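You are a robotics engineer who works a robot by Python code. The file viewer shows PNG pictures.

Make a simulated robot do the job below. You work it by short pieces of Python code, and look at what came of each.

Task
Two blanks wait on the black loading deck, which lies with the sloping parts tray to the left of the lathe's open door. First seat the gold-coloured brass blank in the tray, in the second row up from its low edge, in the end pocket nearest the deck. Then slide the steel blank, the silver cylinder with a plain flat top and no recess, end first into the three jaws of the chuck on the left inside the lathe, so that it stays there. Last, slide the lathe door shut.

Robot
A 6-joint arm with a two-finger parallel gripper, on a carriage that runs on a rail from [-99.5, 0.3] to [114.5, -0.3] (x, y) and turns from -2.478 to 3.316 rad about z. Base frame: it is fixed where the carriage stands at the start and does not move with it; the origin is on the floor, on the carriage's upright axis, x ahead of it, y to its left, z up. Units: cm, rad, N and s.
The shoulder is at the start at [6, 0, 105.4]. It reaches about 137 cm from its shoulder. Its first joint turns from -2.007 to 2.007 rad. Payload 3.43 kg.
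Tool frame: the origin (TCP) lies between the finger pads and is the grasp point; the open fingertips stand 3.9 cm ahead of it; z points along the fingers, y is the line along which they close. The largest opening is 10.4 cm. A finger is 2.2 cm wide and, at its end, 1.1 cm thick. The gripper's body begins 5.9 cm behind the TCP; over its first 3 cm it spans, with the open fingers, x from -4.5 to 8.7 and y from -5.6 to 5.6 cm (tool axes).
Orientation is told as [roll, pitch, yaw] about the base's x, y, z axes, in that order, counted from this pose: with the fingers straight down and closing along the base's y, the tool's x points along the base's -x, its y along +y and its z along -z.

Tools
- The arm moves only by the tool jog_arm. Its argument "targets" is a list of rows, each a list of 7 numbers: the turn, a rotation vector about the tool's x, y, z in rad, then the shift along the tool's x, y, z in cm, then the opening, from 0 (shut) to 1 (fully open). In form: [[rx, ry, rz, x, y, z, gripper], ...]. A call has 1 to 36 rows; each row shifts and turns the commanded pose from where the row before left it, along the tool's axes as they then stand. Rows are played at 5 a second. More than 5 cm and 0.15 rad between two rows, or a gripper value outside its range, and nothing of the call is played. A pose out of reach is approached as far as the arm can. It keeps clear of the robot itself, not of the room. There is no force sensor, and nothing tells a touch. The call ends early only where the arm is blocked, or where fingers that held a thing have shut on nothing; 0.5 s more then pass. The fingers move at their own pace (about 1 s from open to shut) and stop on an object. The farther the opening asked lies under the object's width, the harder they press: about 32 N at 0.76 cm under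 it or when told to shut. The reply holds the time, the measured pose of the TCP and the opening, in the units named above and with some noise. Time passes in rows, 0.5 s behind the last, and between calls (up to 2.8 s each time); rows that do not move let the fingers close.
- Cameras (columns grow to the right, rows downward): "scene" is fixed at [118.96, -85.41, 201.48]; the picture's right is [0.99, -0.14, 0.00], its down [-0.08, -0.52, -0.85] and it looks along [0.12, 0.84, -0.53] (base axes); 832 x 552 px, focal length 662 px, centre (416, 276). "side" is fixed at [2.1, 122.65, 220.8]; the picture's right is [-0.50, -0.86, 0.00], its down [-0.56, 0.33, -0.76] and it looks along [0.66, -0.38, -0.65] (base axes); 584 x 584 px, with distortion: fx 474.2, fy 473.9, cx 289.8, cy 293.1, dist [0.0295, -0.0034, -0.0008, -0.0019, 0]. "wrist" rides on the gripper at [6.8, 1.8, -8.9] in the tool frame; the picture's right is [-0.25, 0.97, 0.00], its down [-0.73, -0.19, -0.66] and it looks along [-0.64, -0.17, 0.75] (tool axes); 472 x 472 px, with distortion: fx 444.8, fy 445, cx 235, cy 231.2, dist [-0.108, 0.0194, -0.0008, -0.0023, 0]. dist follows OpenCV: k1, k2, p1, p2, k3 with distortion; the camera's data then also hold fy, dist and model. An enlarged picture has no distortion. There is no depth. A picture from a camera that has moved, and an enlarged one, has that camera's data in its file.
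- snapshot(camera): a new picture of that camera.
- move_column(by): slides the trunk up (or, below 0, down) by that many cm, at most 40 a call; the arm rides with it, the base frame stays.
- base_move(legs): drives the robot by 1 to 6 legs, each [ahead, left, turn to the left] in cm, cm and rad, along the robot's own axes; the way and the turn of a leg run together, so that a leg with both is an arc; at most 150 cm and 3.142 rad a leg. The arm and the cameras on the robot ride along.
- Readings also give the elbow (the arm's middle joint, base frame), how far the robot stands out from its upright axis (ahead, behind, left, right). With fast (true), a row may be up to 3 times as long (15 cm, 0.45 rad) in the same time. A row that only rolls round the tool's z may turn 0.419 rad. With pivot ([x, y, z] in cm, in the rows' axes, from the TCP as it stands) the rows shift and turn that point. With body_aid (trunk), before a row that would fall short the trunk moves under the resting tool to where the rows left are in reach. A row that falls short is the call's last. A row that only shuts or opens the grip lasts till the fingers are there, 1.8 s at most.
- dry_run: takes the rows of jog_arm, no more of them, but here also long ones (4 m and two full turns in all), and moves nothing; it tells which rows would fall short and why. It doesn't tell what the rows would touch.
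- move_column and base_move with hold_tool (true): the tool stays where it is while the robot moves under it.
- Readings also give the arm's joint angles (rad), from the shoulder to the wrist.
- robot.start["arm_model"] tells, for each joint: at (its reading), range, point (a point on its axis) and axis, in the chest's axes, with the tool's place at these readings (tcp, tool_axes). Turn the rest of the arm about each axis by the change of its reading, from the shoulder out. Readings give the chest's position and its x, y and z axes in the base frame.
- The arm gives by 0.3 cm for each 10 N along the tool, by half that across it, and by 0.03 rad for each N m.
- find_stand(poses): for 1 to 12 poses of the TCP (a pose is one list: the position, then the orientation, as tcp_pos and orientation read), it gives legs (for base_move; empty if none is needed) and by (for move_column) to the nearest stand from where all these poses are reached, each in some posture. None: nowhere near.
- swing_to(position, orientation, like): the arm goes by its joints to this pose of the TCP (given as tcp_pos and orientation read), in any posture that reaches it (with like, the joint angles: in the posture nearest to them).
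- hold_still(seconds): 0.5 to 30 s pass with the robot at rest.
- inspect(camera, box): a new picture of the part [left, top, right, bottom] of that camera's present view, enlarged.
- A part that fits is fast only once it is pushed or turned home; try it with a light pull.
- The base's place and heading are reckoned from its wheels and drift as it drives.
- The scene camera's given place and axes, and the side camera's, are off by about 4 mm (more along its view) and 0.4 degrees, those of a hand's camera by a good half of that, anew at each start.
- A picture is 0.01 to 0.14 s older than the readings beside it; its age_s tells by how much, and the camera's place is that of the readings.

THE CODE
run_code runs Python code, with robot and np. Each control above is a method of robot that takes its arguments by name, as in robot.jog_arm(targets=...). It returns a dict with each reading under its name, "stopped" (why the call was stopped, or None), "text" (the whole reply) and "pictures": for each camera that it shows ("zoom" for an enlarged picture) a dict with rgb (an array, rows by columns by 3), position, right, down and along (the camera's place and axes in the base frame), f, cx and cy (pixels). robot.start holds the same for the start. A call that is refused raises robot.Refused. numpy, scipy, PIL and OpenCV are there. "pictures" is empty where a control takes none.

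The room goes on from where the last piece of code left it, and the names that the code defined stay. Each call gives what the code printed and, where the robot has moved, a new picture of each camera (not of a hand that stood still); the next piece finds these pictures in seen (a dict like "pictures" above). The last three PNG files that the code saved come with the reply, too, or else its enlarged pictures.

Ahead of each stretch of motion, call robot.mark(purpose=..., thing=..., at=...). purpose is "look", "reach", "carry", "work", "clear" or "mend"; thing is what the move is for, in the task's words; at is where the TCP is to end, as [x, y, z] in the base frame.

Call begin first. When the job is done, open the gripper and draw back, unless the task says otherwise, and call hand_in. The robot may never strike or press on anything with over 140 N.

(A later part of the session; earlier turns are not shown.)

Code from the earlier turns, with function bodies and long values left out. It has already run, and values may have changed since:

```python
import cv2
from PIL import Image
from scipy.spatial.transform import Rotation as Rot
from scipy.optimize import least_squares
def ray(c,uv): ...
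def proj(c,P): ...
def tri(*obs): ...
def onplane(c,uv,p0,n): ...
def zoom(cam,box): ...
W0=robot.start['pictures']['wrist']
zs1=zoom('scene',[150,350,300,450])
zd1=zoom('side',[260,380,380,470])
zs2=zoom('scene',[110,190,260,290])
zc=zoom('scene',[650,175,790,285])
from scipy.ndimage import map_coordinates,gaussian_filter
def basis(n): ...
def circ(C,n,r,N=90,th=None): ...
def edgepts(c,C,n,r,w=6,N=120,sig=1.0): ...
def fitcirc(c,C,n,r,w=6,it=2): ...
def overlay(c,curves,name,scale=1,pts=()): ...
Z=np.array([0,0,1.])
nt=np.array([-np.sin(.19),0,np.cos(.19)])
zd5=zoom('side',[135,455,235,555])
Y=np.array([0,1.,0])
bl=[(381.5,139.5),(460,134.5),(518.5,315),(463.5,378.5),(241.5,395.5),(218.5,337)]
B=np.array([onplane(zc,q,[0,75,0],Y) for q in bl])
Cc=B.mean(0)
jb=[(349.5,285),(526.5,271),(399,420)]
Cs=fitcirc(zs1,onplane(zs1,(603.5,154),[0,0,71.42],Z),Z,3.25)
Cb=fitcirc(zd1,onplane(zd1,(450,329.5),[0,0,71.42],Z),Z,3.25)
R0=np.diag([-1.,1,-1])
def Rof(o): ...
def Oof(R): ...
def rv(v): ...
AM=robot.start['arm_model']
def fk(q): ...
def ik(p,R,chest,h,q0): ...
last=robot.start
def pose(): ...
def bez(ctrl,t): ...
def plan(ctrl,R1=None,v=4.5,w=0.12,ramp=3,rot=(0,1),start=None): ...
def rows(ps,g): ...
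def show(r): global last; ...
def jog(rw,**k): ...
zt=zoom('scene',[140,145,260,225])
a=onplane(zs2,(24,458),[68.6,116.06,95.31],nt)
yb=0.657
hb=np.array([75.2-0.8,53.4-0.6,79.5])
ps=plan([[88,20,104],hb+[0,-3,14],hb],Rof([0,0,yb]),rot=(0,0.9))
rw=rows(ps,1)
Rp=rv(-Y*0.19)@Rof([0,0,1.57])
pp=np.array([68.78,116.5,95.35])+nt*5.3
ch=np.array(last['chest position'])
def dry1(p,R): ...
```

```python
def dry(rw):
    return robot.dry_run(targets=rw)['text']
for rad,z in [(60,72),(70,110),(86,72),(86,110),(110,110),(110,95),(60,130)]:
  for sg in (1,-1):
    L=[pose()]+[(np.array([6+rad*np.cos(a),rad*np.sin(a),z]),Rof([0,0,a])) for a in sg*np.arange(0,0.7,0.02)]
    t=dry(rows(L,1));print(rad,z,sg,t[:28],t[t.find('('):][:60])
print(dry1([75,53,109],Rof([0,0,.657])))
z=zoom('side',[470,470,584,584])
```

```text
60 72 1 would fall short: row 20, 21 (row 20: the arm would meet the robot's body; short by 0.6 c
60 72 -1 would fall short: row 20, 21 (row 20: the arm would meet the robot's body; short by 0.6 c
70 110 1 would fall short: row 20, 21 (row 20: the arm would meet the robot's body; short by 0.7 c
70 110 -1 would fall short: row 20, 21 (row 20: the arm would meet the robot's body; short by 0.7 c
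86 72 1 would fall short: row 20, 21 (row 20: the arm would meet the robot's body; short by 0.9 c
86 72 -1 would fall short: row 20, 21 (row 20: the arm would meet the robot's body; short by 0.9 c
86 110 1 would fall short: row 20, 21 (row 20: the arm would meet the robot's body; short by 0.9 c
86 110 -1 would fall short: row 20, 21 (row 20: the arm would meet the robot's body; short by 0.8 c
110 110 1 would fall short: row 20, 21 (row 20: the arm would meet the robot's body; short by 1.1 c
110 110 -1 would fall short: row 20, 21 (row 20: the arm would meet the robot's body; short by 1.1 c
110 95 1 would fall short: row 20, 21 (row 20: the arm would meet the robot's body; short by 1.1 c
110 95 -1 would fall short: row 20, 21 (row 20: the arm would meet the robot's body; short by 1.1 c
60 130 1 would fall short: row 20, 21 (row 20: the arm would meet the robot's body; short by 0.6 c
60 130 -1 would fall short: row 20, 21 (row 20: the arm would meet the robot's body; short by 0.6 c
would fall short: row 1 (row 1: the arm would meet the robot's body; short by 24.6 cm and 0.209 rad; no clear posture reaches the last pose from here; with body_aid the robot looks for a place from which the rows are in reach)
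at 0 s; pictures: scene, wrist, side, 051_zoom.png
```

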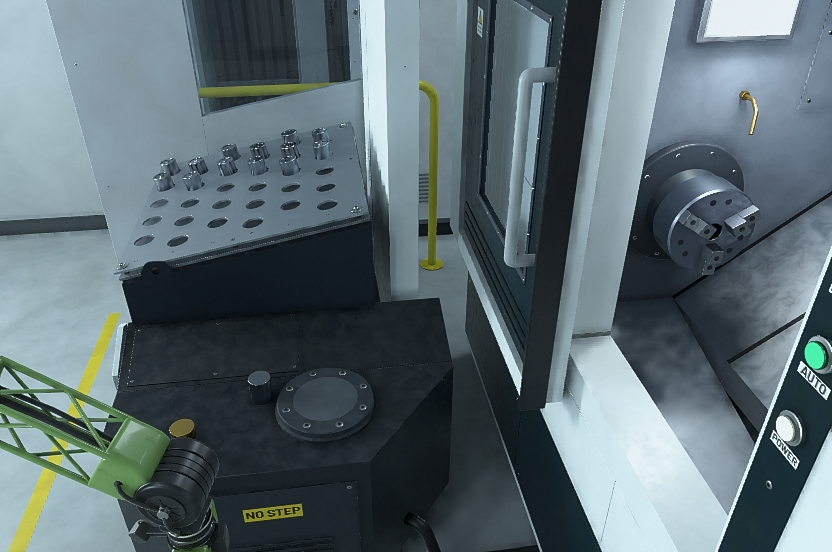

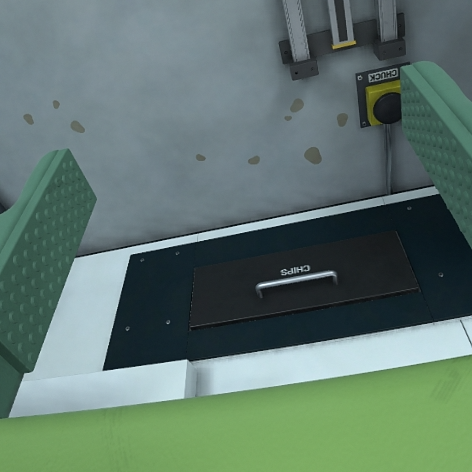

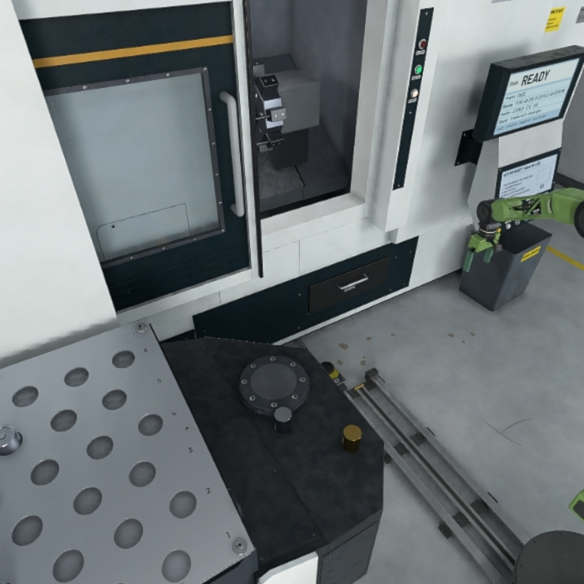

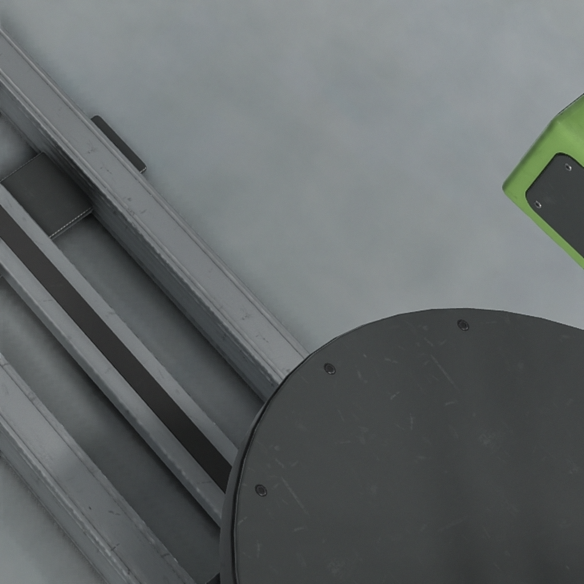

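```python
obs=[]
def wshot(tag):
    r=robot.snapshot(camera='wrist');c=r['pictures']['wrist'];obs.append((tag,c,{k:v for k,v in r.items() if k!='pictures'}));return c
Rc=rv(Z*1.75);cb=np.array([60,0,0.])
for up in (0,8): print(dry1(Rc.T@(pp+nt*up-cb),Rc.T@Rp))
robot.mark(purpose='reach',thing='brass blank',at=[75.2,53.4,71.6])
show(robot.base_move(legs=[[0,0,0.80]]))
w1=wshot('over deck');Image.fromarray(w1['rgb']).save('w1.png')
yb=0.60
ps=plan([hb+[0,0,12],hb],Rof([0,0,yb]))
rw=rows(ps,1);t=dry(rw);print(len(rw),t)
if t.startswith('every'): jog(rw)
w2=wshot('hover brass');print(obs[-1][2].keys())
```

```text
every row is in reach
every row is in reach
{'stopped': None, 'time': 2.6, 'tcp_pos': [82.11, 54.93, 108.93], 'orientation': [0.001, 0.001, 0.796], 'grip_width': 10.42, 'joint angles': [0.22, 0.777, 0.0, 1.365, 0.0, 1.0, -0.218], 'robot x, y, heading': [0.17, 0.4, 0.794], 'chest position': [-0.01, 0.0, 105.39]}
10 every row is in reach
{'stopped': None, 'time': 5.0, 'tcp_pos': [74.38, 52.83, 79.46], 'orientation': [-0.002, 0.004, 0.599], 'grip_width': 10.42, 'joint angles': [0.192, 0.986, 0.0, 1.676, -0.003, 0.485, 0.01], 'robot x, y, heading': [0.16, 0.4, 0.794], 'chest position': [-0.03, -0.01, 105.39]}
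dict_keys(['stopped', 'text', 'taken'])
at 5 s; pictures: scene, wrist, side, w1.png
```

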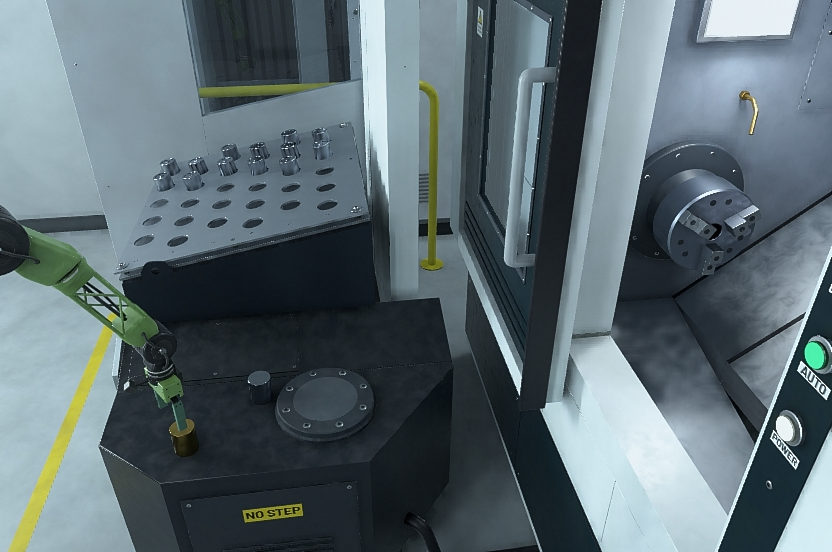

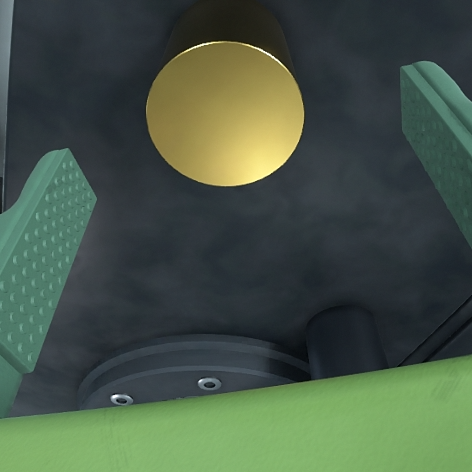

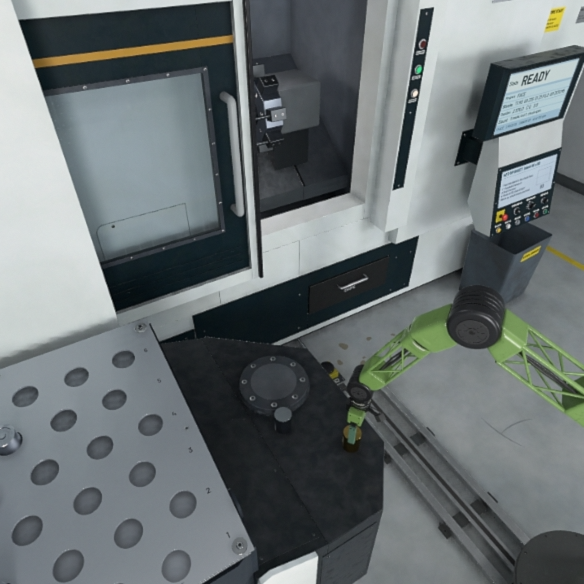

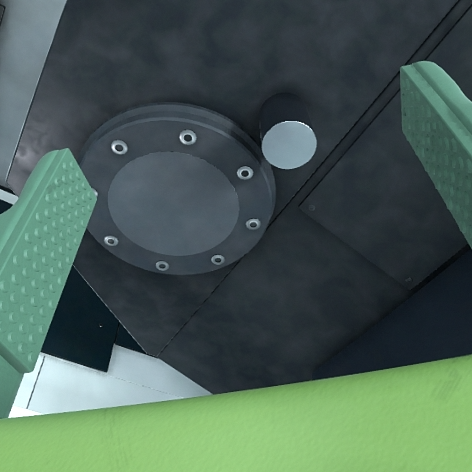

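```python
def fitknown(c,C,n,r,w=6):
    C,rr,e=fitcirc(c,C,n,r,w=w,it=3);o=np.array(c['position']);return o+(C-o)*r/rr,e
Cb,e=fitknown(w2,onplane(w2,(225,114),[0,0,71.4],Z),Z,3.25,w=10);print(Cb,e)
Cs,e=fitknown(w1,onplane(w1,(289,144),[0,0,71.4],Z),Z,3.25,w=4);print(Cs,e)
print('bolts',tri((w1,(245,173)),(w2,(209.5,384))),tri((w1,(188,137.5)),(w2,(121.5,400))))
p,R=pose()
print('blank in tool',R.T@(Cb-p),'cam in tool',R.T@(w2['position']-p))
tips=[p+R@np.array([sx*1.1,sy*5.21,3.9]) for sx in (1,-1) for sy in (1,-1)]
cur=[circ(Cb,Z,3.25),circ(Cb-8*Z,Z,3.25)]+[np.array([p+R@np.array([sx*1.1,sy*5.21,z]) for z in np.linspace(-4,3.9,40)]) for sx in (1,-1) for sy in (1,-1)]
overlay(w2,cur,'a.png',2,tips)
za=zoom('scene',[130,375,240,465]);overlay(za,cur,'b.png',1,tips)
zb=zoom('side',[315,380,395,460]);overlay(zb,cur,'c.png',1,tips)
```

```text
[75.915 52.864 71.852] 0.010872236815939074
[95.757 70.529 72.156] 0.02505983007238055
bolts (array([103.664,  64.972,  68.204]), [4.38, 4.38]) (array([100.15 ,  56.229,  72.778]), [3.48, 3.48])
blank in tool [-1.317 -0.822  7.604] cam in tool [ 6.818  1.754 -9.046]
at 5 s; pictures: a.png, b.png, c.png
```

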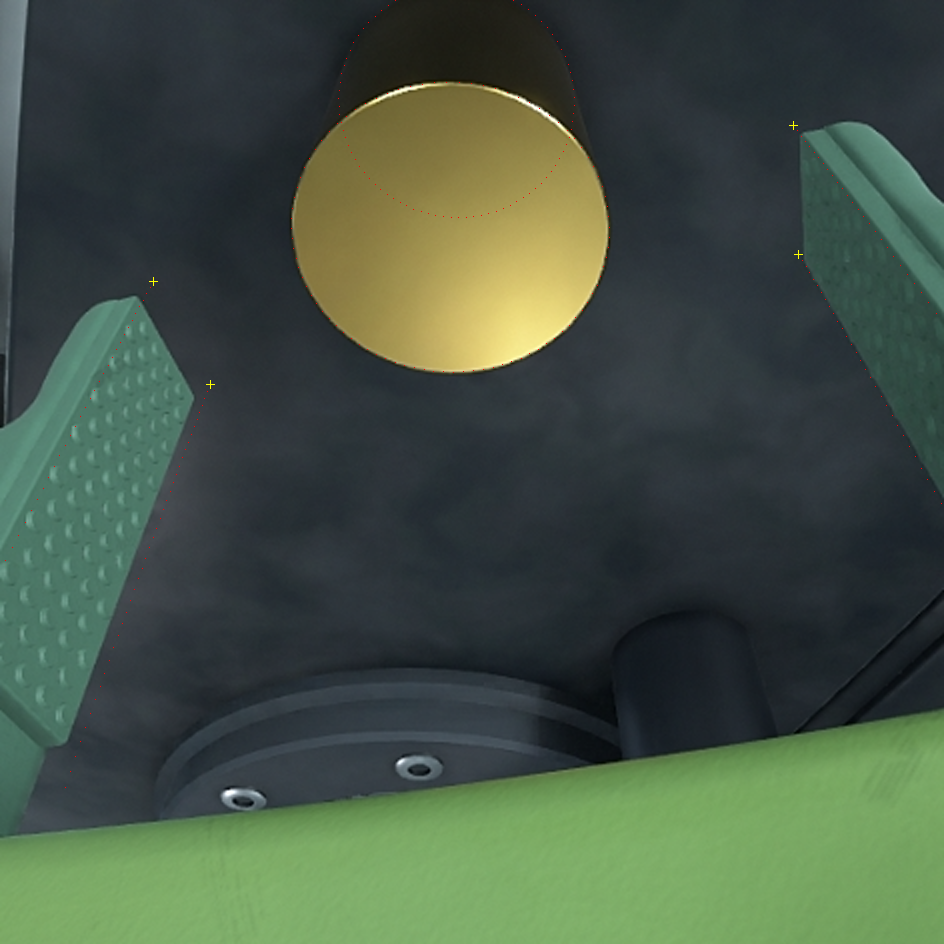

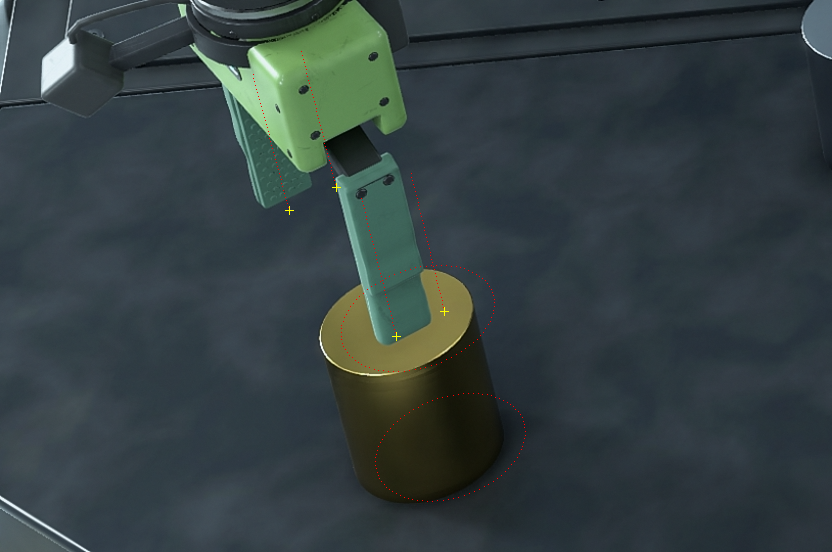

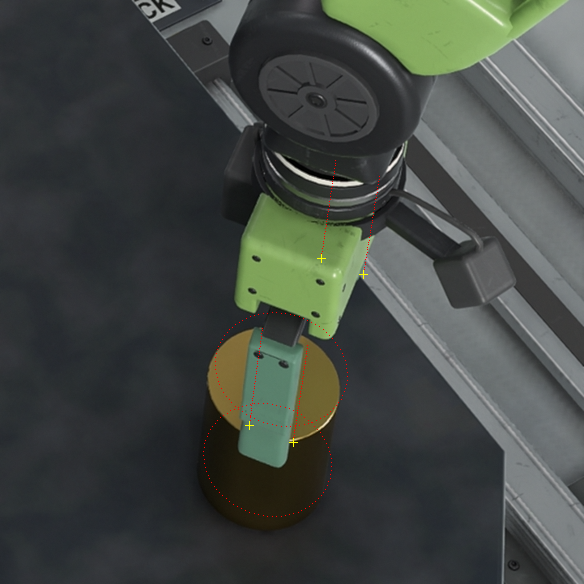

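```python
def camtool(c,p,R):
    d=dict(c);d['position']=R.T@(c['position']-p)
    for k in('right','down','along'): d[k]=R.T@c[k]
    return d
ct=camtool(w2,p,R);ct0=camtool(W0,np.array(robot.start['tcp_pos']),Rof(robot.start['orientation']))
for k in('position','right','down','along'): print(ct[k],ct0[k])
uv=(np.array([(801,134),(135,296),(805,262),(194,398)])+.5)/2-.5
for wf in (1.1,1.05,1.0):
    T=np.array([[sx*wf,sy*5.21,3.9] for sx in (1,-1) for sy in (1,-1)])
    s=least_squares(lambda d:(proj(ct,T-d)-uv).ravel(),[0,0,0]);print(wf,s.x,s.fun)
print('bolts',tri((w1,(188,137.5)),(w2,(209.3,383.7))),tri((w1,(119.5,147.5)),(w2,(121.5,399.8))))
a=zoom('wrist',[0,135,130,265]);b=zoom('wrist',[370,50,472,152]);c=zoom('wrist',[0,270,130,400])
zwl,zwr,zwl2=a,b,c
```

```text
[ 6.818  1.754 -9.046] [ 6.801  1.83  -9.057]
[-0.254  0.967  0.001] [-0.253  0.968  0.002]
[-0.729 -0.19  -0.658] [-0.73  -0.19  -0.657]
[-0.636 -0.168  0.753] [-0.635 -0.168  0.754]
1.1 [-0.145  0.065  0.612] [-0.282 -0.853 -0.125 -1.381  0.028  1.761  0.424  0.584]
1.05 [-0.163  0.063  0.633] [ 0.026  0.479  0.215 -0.215  0.214  0.204 -0.526 -0.568]
1.0 [-0.179  0.062  0.651] [ 0.312  1.832  0.587  0.958  0.382 -1.356 -1.457 -1.728]
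bolts (array([103.701,  60.748,  67.113]), [0.06, 0.06]) (array([109.532,  53.598,  67.239]), [0.09, 0.09])
at 5 s; pictures: 063_zoom.png, 064_zoom.png, 065_zoom.png
```

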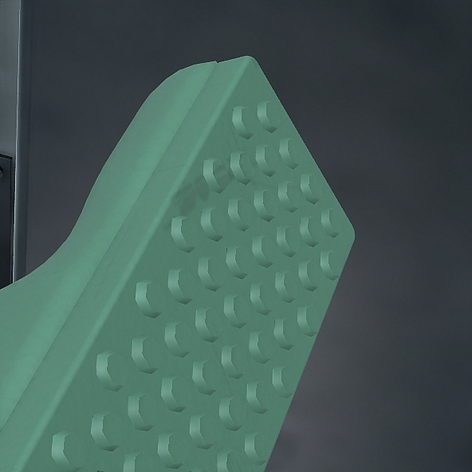

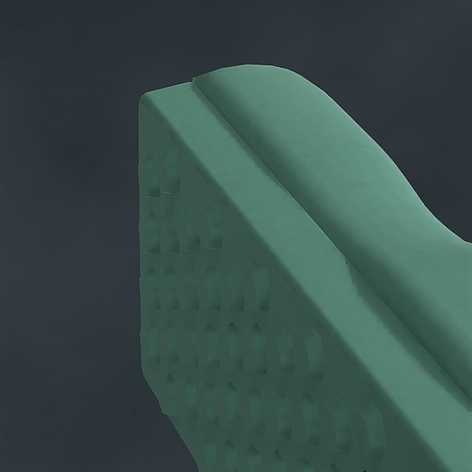

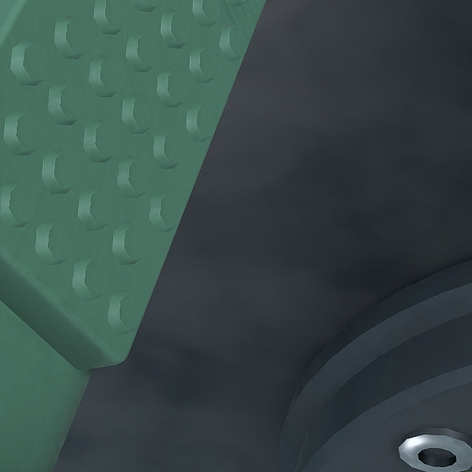

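```python
dcam=np.array([-0.06,0.08,0.3])
p,R=pose();G=Cb+R@dcam;print(G)
ps=plan([[G[0],G[1],76.5],[G[0],G[1],74],[G[0],G[1],71.6]],Rof([0,0,0.6]),v=2.5,ramp=2)
rw=rows(ps,1)+[[0,0,0,0,0,0,0]]
jog(rw)
w3=wshot('grasp brass')
```

```text
[75.919 52.963 71.552]
{'stopped': None, 'time': 7.7, 'tcp_pos': [75.99, 52.88, 71.73], 'orientation': [-0.001, -0.005, 0.6], 'grip_width': 6.48, 'joint angles': [0.201, 1.091, 0.0, 1.625, -0.003, 0.421, 0.002], 'robot x, y, heading': [0.16, 0.4, 0.794], 'chest position': [-0.02, 0.0, 105.39]}
at 8 s; pictures: scene, wrist, side
```

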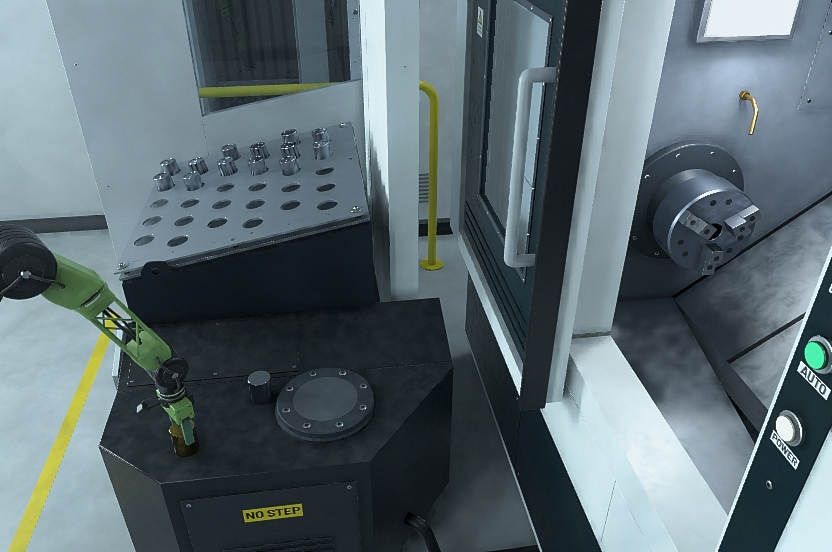

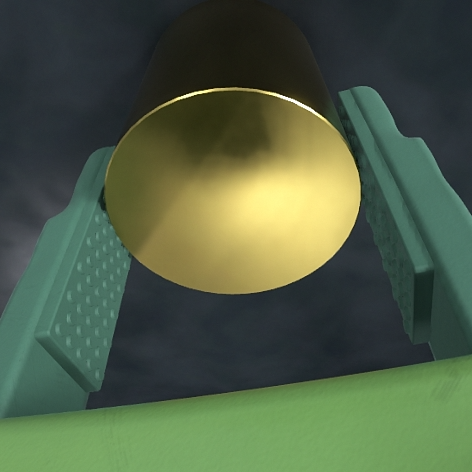

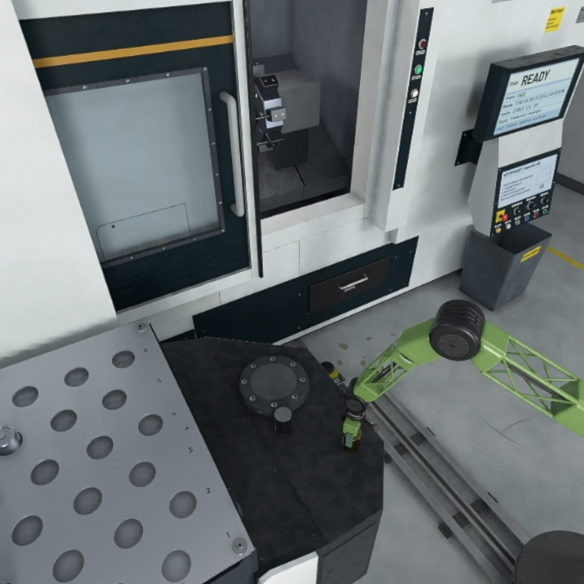

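```python
def blank_in_tool(c,guess=(0,0,0.1)):
    d=dict(c)
    for k in('position','right','down','along'): d[k]=(ct[k]+ct0[k])/2
    d['position']=d['position']+dcam
    return fitknown(d,np.array(guess,float),Z,3.25,w=12)
print('in tool',blank_in_tool(w3))
robot.mark(purpose='carry',thing='brass blank',at=[68.8,116,100.6])
Rl=rv(Z*(-0.926))@Rp
ps=plan([[76,52.9,90],[77.5,54.2,111]],Rl,rot=(0.3,1),ramp=4)
jog(rows(ps,0))
w4=wshot('lifted');bt=blank_in_tool(w4);print('in tool',bt)
def leg(dx,th):
    h=last['robot x, y, heading'][2]
    if abs(th)<1e-6: phi=0
    else:
        k=np.sin(th/2)/(th/2);phi=np.arctan((k*np.cos(th/2)-1)/(k*np.sin(th/2)))
    m=dx/np.cos(phi);return [float(m*np.cos(phi-h)),float(m*np.sin(phi-h)),float(th)]
if last['grip_width']>6 and abs(bt[0][2])<0.8:
    r=robot.base_move(legs=[leg(60,0.926)]);show(r);print(r['text'])
    w5=wshot('before tray');print('in tool',blank_in_tool(w5))
```

```text
in tool (array([-0.03 ,  0.013,  0.151]), np.float64(0.005975414174241411))
{'stopped': None, 'time': 11.7, 'tcp_pos': [77.51, 54.3, 110.97], 'orientation': [-0.184, 0.005, 0.643], 'grip_width': 6.43, 'joint angles': [0.154, 0.707, 0.0, 1.478, -0.225, 0.972, 0.127], 'robot x, y, heading': [0.16, 0.4, 0.794], 'chest position': [0.13, -0.02, 105.57]}
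in tool (array([-0.156, -0.042,  0.625]), np.float64(0.023658783352551893))
{'stopped': None, 'time': 15.2, 'tcp_pos': [64.07, 94.33, 111.0], 'orientation': [-0.188, -0.001, 1.563], 'grip_width': 6.43, 'joint angles': [0.154, 0.705, 0.0, 1.482, -0.229, 0.967, 0.131], 'robot x, y, heading': [60.68, -0.46, 1.721], 'chest position': [60.32, -0.12, 105.33]}
time: 15.2
tcp_pos: [64.07, 94.33, 111.0]
orientation: [-0.188, -0.001, 1.563]
grip_width: 6.43
joint angles: [0.154, 0.705, 0.0, 1.482, -0.229, 0.967, 0.131]
elbow: [59.83, 54.24, 155.09]
trunk travel left (down, up): [-66.9, 32.1]
robot x, y, heading: [60.68, -0.46, 1.721]
stands out: [99.3, 27.2, 182.9, 78.3]
chest position: [60.32, -0.12, 105.33]
chest axes: [[-0.1447, 0.9895, -0.0008], [-0.9895, -0.1447, 0.0001], [0.0, 0.0008, 1.0]]
cut short: leg 1
in tool (array([-0.13 , -0.021,  0.609]), np.float64(0.02905678708590953))
at 15 s; pictures: scene, wrist, side
```

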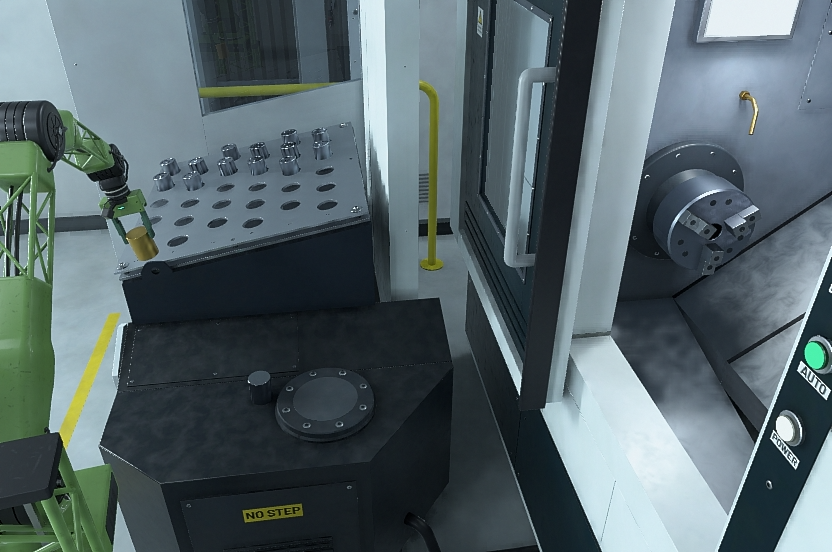

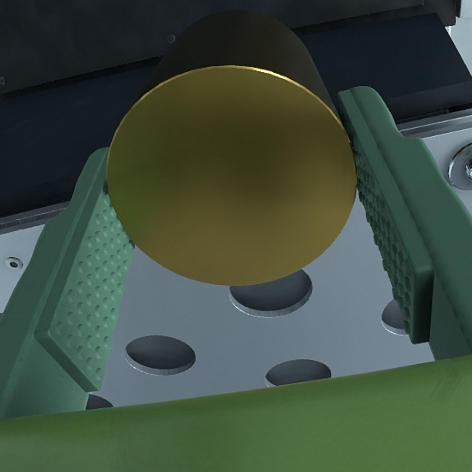

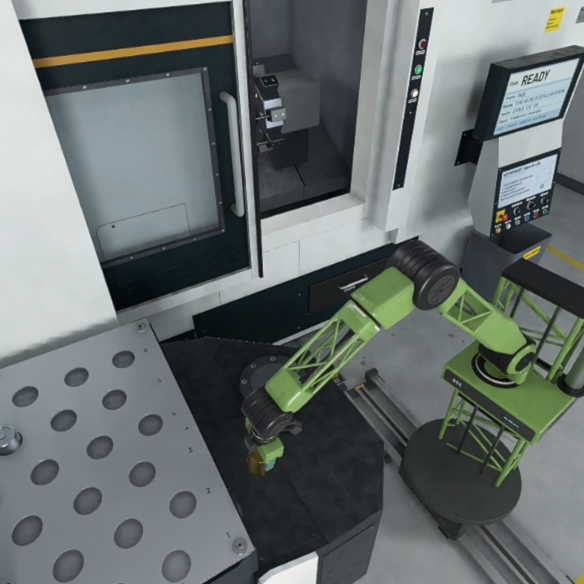

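```python
def toolcam(c):
    d=dict(c)
    for k in('position','right','down','along'): d[k]=(ct[k]+ct0[k])/2
    d['position']=d['position']+dcam
    return d
def wcam(c,p=None,R=None):
    d=dict(c);t=toolcam(c)
    A=np.stack([c['right'],c['down'],c['along']],1)@np.stack([t['right'],t['down'],t['along']],1).T
    d['position']=c['position']+A@dcam
    return d
def fit5(c,C,n,r=3.25):
    C=np.array(C,float);n=np.array(n,float)
    for it in range(3):
        e,st=edgepts(c,C,n,r,w=5 if it==0 else 3,N=180);D=np.array([ray(c,q)[1] for q in e]);o=c['position'];a,b,n=basis(n)
        def f(x):
            m=n+a*x[3]+b*x[4];m/=np.linalg.norm(m);P=o+D*(((x[:3]-o)@m)/(D@m))[:,None]
            return np.linalg.norm(P-x[:3],axis=1)-r
        s=least_squares(f,np.r_[C,0,0],loss='cauchy',f_scale=0.01);C=s.x[:3];n=n+a*s.x[3]+b*s.x[4];n/=np.linalg.norm(n)
    return C,n,np.median(abs(s.fun))
for w in (w3,w4,w5): print(fit5(toolcam(w),blank_in_tool(w)[0],Z))
Ct,ntool,_=fit5(toolcam(w5),blank_in_tool(w5)[0],Z)
p,R=pose()
c5=wcam(w5)
pk={'r2':[68.779,116.51,95.346],'r3':[81.175,123.244,97.742],'r2b':[68.69,130.965,95.341],'r1':[56.288,123.117,92.896]}
cur=[circ(p+R@Ct,R@ntool,3.25),circ(p+R@(Ct+8*ntool),R@ntool,3.25)]+[circ(v,nt,3.5) for v in pk.values()]
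cb=dict(c5);cb['rgb']=(255*(w5['rgb']/255.)**0.6).astype(np.uint8)
overlay(cb,cur,'a.png',2,[[87.824,107.807,99.024],[52.67,107.549,92.792]])
za=zoom('scene',[90,190,210,280]);overlay(za,cur,'b.png',1)
zb=zoom('side',[215,400,310,495]);overlay(zb,cur,'c.png',1)
```

```text
(array([-0.044,  0.014,  0.178]), array([-0.006, -0.003,  1.   ]), np.float64(0.004830138530428574))
(array([-0.155, -0.006,  0.752]), array([-0.047, -0.013,  0.999]), np.float64(0.011511945637889598))
(array([-0.207, -0.067,  0.768]), array([-0.038,  0.013,  0.999]), np.float64(0.013187942457270285))
at 15 s; pictures: a.png, b.png, c.png
```

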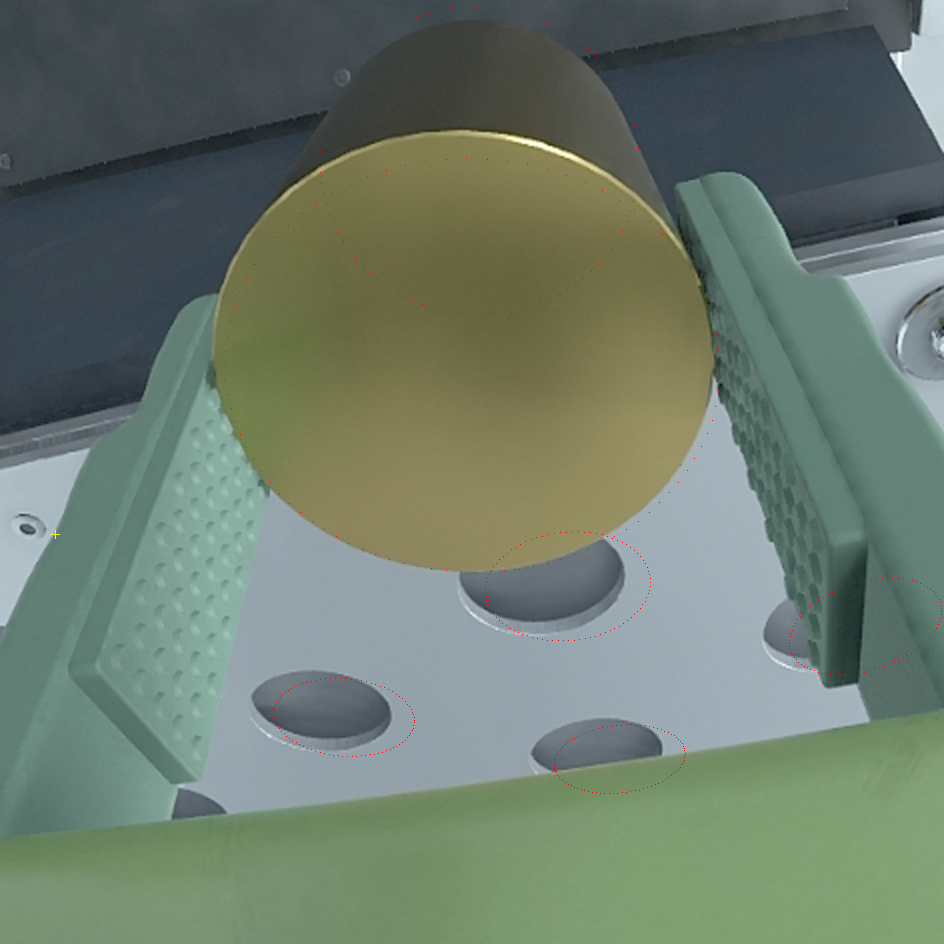

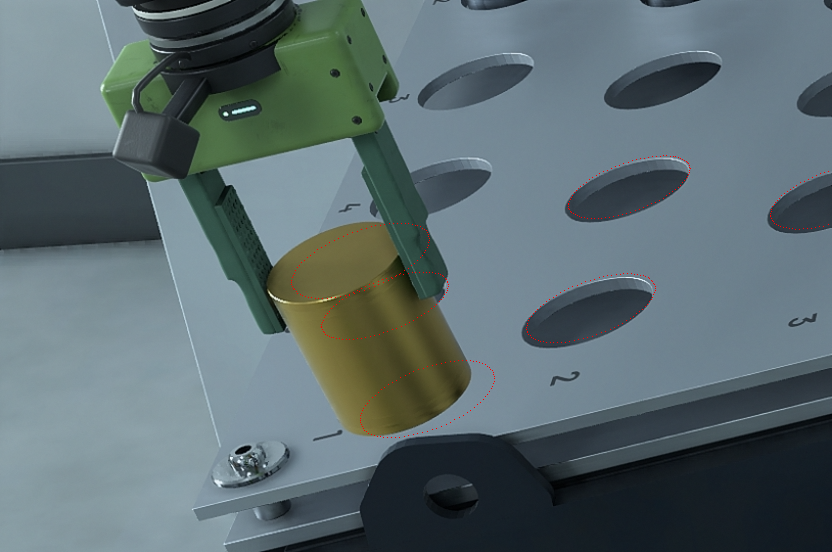

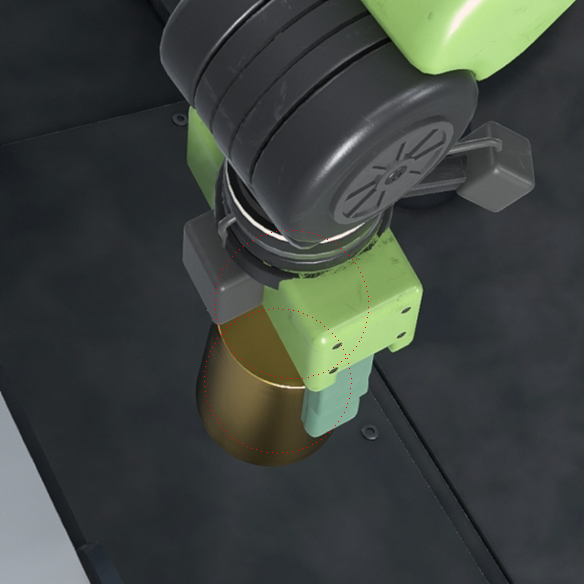

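```python
def sample_edges(c,pts2,nn,w,sig=1.0):
    im=gaussian_filter(255*(c['rgb']/255.)**0.7,(sig,sig,0));s=np.arange(-w,w+.01,.25);out=[];idx=[]
    for j,(q,m) in enumerate(zip(pts2,nn)):
        L=q+np.outer(s,m)
        if L.min()<1 or L[:,0].max()>im.shape[1]-2 or L[:,1].max()>im.shape[0]-2: continue
        v=np.stack([map_coordinates(im[:,:,k],[L[:,1],L[:,0]],order=3,prefilter=False) for k in range(3)],1)
        g=np.linalg.norm(np.gradient(v,axis=0),axis=1);i=g.argmax()
        if 0<i<len(s)-1 and g[i]>0.4: out.append(L[i]);idx.append(j)
    return np.array(out),idx
def sil(c,C,n,r,s0,s1,side,N=30):
    v=c['position']-C;v=v-n*(v@n);d=np.linalg.norm(v);v/=d;u=np.cross(n,v);ca=r/d
    return C+r*(ca*v+side*np.sqrt(1-ca*ca)*u)+np.outer(np.linspace(s0,s1,N),n)
def siledges(c,C,n,r,s0,s1,side,w=5):
    q=proj(c,sil(c,C,n,r,s0,s1,side));t=q[-1]-q[0];t/=np.linalg.norm(t)
    return sample_edges(c,q,np.tile([t[1],-t[0]],(len(q),1)),w)[0]
def silplane(c,e):
    D=np.array([ray(c,q)[1] for q in e]);m=np.linalg.svd(D)[2][-1]
    res=D@m;k=abs(res)<2.5*np.median(abs(res))+1e-6
    return np.linalg.svd(D[k])[2][-1]
Cw=p+R@Ct;nw=R@ntool
Ca,ra,e=fitcirc(za,Cw+[-1.0,0.55,-0.15],nw,3.25,w=8,it=3);print(Ca,ra,e)
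o,d=ray(za,proj(za,Ca)[0])
# side silhouettes
C0=Cw+[-1.0,0.55,-0.15]
pl=[]
for c,sd,s0,s1 in [(za,1,4,7.3),(za,-1,4,7.3),(zb,1,0.5,7),(zb,-1,0.5,7)]:
    e=siledges(c,C0,nw,3.25,s0,s1,sd);m=silplane(c,e);print(sd,e[0],e[-1],m,'dot meas',m@nw,'dot toolz',m@R[:,2],'dist',(C0+4*nw-c['position'])@m)
# pocket from the wrist
for k in ('r2','r3'):
    print(k,fitcirc(c5,np.array(pk[k])+[1.05,-0.55,0.2],nt,3.5,w=3))
scr=np.array([87.824,107.807,99.024])
print(onplane(c5,(13.9,263.2),scr+[1.05,-.55,.2],nt)-scr)
off=np.array([1.05,-0.55,0.2])
overlay(cb,[circ(np.array(v)+off,nt,3.5) for v in pk.values()],'a.png',2,[scr+off])
cur=[circ(Cw-off,nw,3.25),circ(Cw-off+8*nw,nw,3.25)]
overlay(za,cur,'b.png');overlay(zb,cur,'c.png')
```

```text
[ 63.236  95.058 110.099] 3.613209256359206 0.05435901079269945
1 [305.563 357.401] [336.012 412.724] [-0.891 -0.401 -0.21 ] dot meas 0.03633368322939585 dot toolz 0.04032862874945469 dist -3.423056132773835
-1 [439.343 308.163] [466.161 359.625] [0.905 0.37  0.211] dot meas -0.0357120152795539 dot toolz -0.038343113885919884 dist -3.0048916298638035
1 [216.647 324.564] [200.472 385.796] [0.611 0.772 0.174] dot meas -0.03520750495643236 dot toolz -0.05695416091372226 dist -3.2845116073217113
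-1 [367.991 355.888] [355.035 415.139] [-0.582 -0.808 -0.092] dot meas -0.04166130659153681 dot toolz -0.01805996202510464 dist -3.32955668266114
r2 (array([ 69.672, 115.759,  95.516]), np.float64(3.4351056469340366), np.float64(0.023226407336120136))
r3 (array([ 82.067, 122.384,  97.912]), np.float64(3.4800088825015942), np.float64(0.009209569584020194))
[ 0.85  -0.637  0.162]
at 15 s; pictures: a.png, b.png, c.png
```

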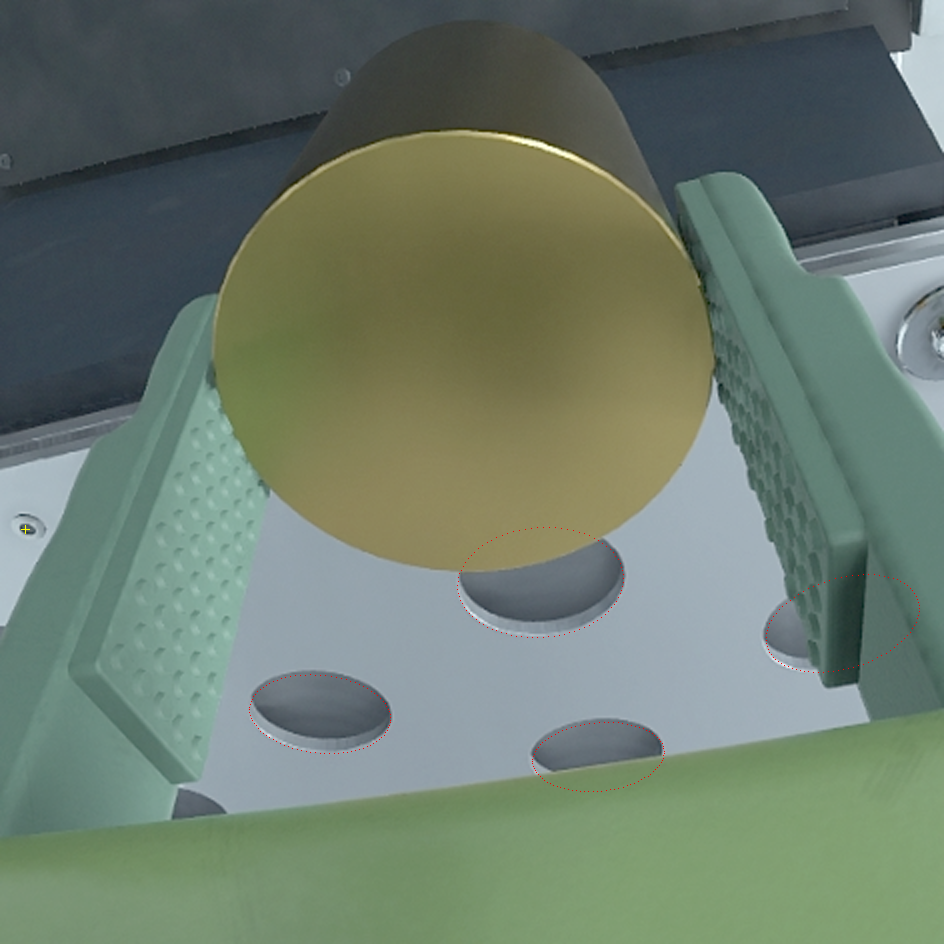

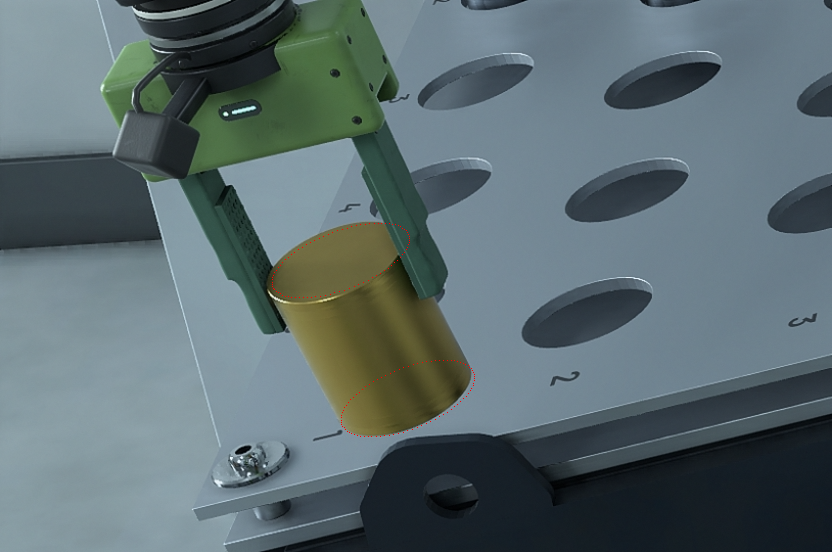

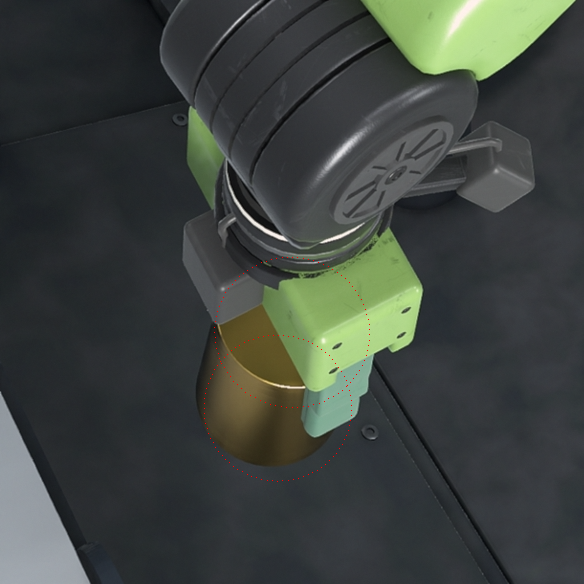

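```python
def cyl_model(c,C,n,L=8.0,r=3.25,ch=0.06):
    # outline samples: list of (kind, pts3)
    a,b,n=basis(n);v=c['position']-C;v=v-n*(v@n);v/=np.linalg.norm(v);u=np.cross(n,v)
    arc=lambda C0,rr,t0,t1,N:C0+rr*(np.outer(np.cos(np.linspace(t0,t1,N)),v)+np.outer(np.sin(np.linspace(t0,t1,N)),u))
    return [arc(C,r-ch,1.7,2*np.pi-1.7,70),arc(C+n*ch,r,-1.0,1.0,50),arc(C+n*(L-ch),r,-1.0,1.0,40),sil(c,C,n,r,3.5,7.6,1,15),sil(c,C,n,r,3.5,7.6,-1,15)]
def fitcyl(c,C,n,L=8.0,ws=(8,5,3,2,2),sig=0.8):
    C=np.array(C,float);n=np.array(n,float);n/=np.linalg.norm(n)
    for w in ws:
        cur=[proj(c,k) for k in cyl_model(c,C,n,L)];nn=[]
        for q in cur:
            t=np.gradient(q,axis=0);t/=np.linalg.norm(t,axis=1)[:,None];nn.append(np.stack([t[:,1],-t[:,0]],1))
        nn=np.vstack(nn);e,idx=sample_edges(c,np.vstack(cur),nn,w,sig);a,b,n=basis(n)
        def f(x):
            m=n+a*x[3]+b*x[4];m/=np.linalg.norm(m)
            return ((proj(c,np.vstack(cyl_model(c,x[:3],m,L)))[idx]-e)*nn[idx]).sum(1)
        s=least_squares(f,np.r_[C,0,0],loss='cauchy',f_scale=max(0.4,w/4));C=s.x[:3];n=n+a*s.x[3]+b*s.x[4];n/=np.linalg.norm(n)
    return C,n,np.median(abs(s.fun)),len(idx)
print(fitcyl(toolcam(w3),[0,0,0.15],Z))
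for w in (w4,w5):
    for L in (8,7.7): print(L,fitcyl(toolcam(w),[-0.15,0,0.7],[-0.08,0,1],L))
Ct,ntool,_,_=fitcyl(toolcam(w5),[-0.15,0,0.7],[-0.08,0,1])
t=toolcam(w5);t['rgb']=cb['rgb'];overlay(t,cyl_model(t,Ct,ntool),'a.png',2)
t=toolcam(w3);t['rgb']=(255*(w3['rgb']/255.)**0.5).astype(np.uint8);overlay(t,cyl_model(t,*fitcyl(toolcam(w3),[0,0,0.15],Z)[:2]),'b.png',2)
Cw=p+R@Ct;nw=R@ntool
zb2=zoom('side',[240,440,285,485]);o2=np.array([0.2,0.0,0.2])
overlay(zb2,[circ(Cw-o2,nw,3.25),circ(Cw-o2+8*nw,nw,3.25)],'c.png')
```

```text
(array([-0.016,  0.036,  0.064]), array([ 0.004, -0.004,  1.   ]), np.float64(0.021904024716387537), 164)
8 (array([0.195, 0.028, 0.522]), array([-0.104,  0.001,  0.995]), np.float64(0.01915242077501483), 183)
7.7 (array([0.2  , 0.028, 0.512]), array([-0.1  ,  0.002,  0.995]), np.float64(0.22890401732396426), 183)
8 (array([0.191, 0.027, 0.531]), array([-0.104,  0.001,  0.995]), np.float64(0.0127899000843197), 186)
7.7 (array([0.196, 0.029, 0.518]), array([-0.1  ,  0.001,  0.995]), np.float64(0.24245751071897143), 186)
at 15 s; pictures: a.png, b.png, c.png
```

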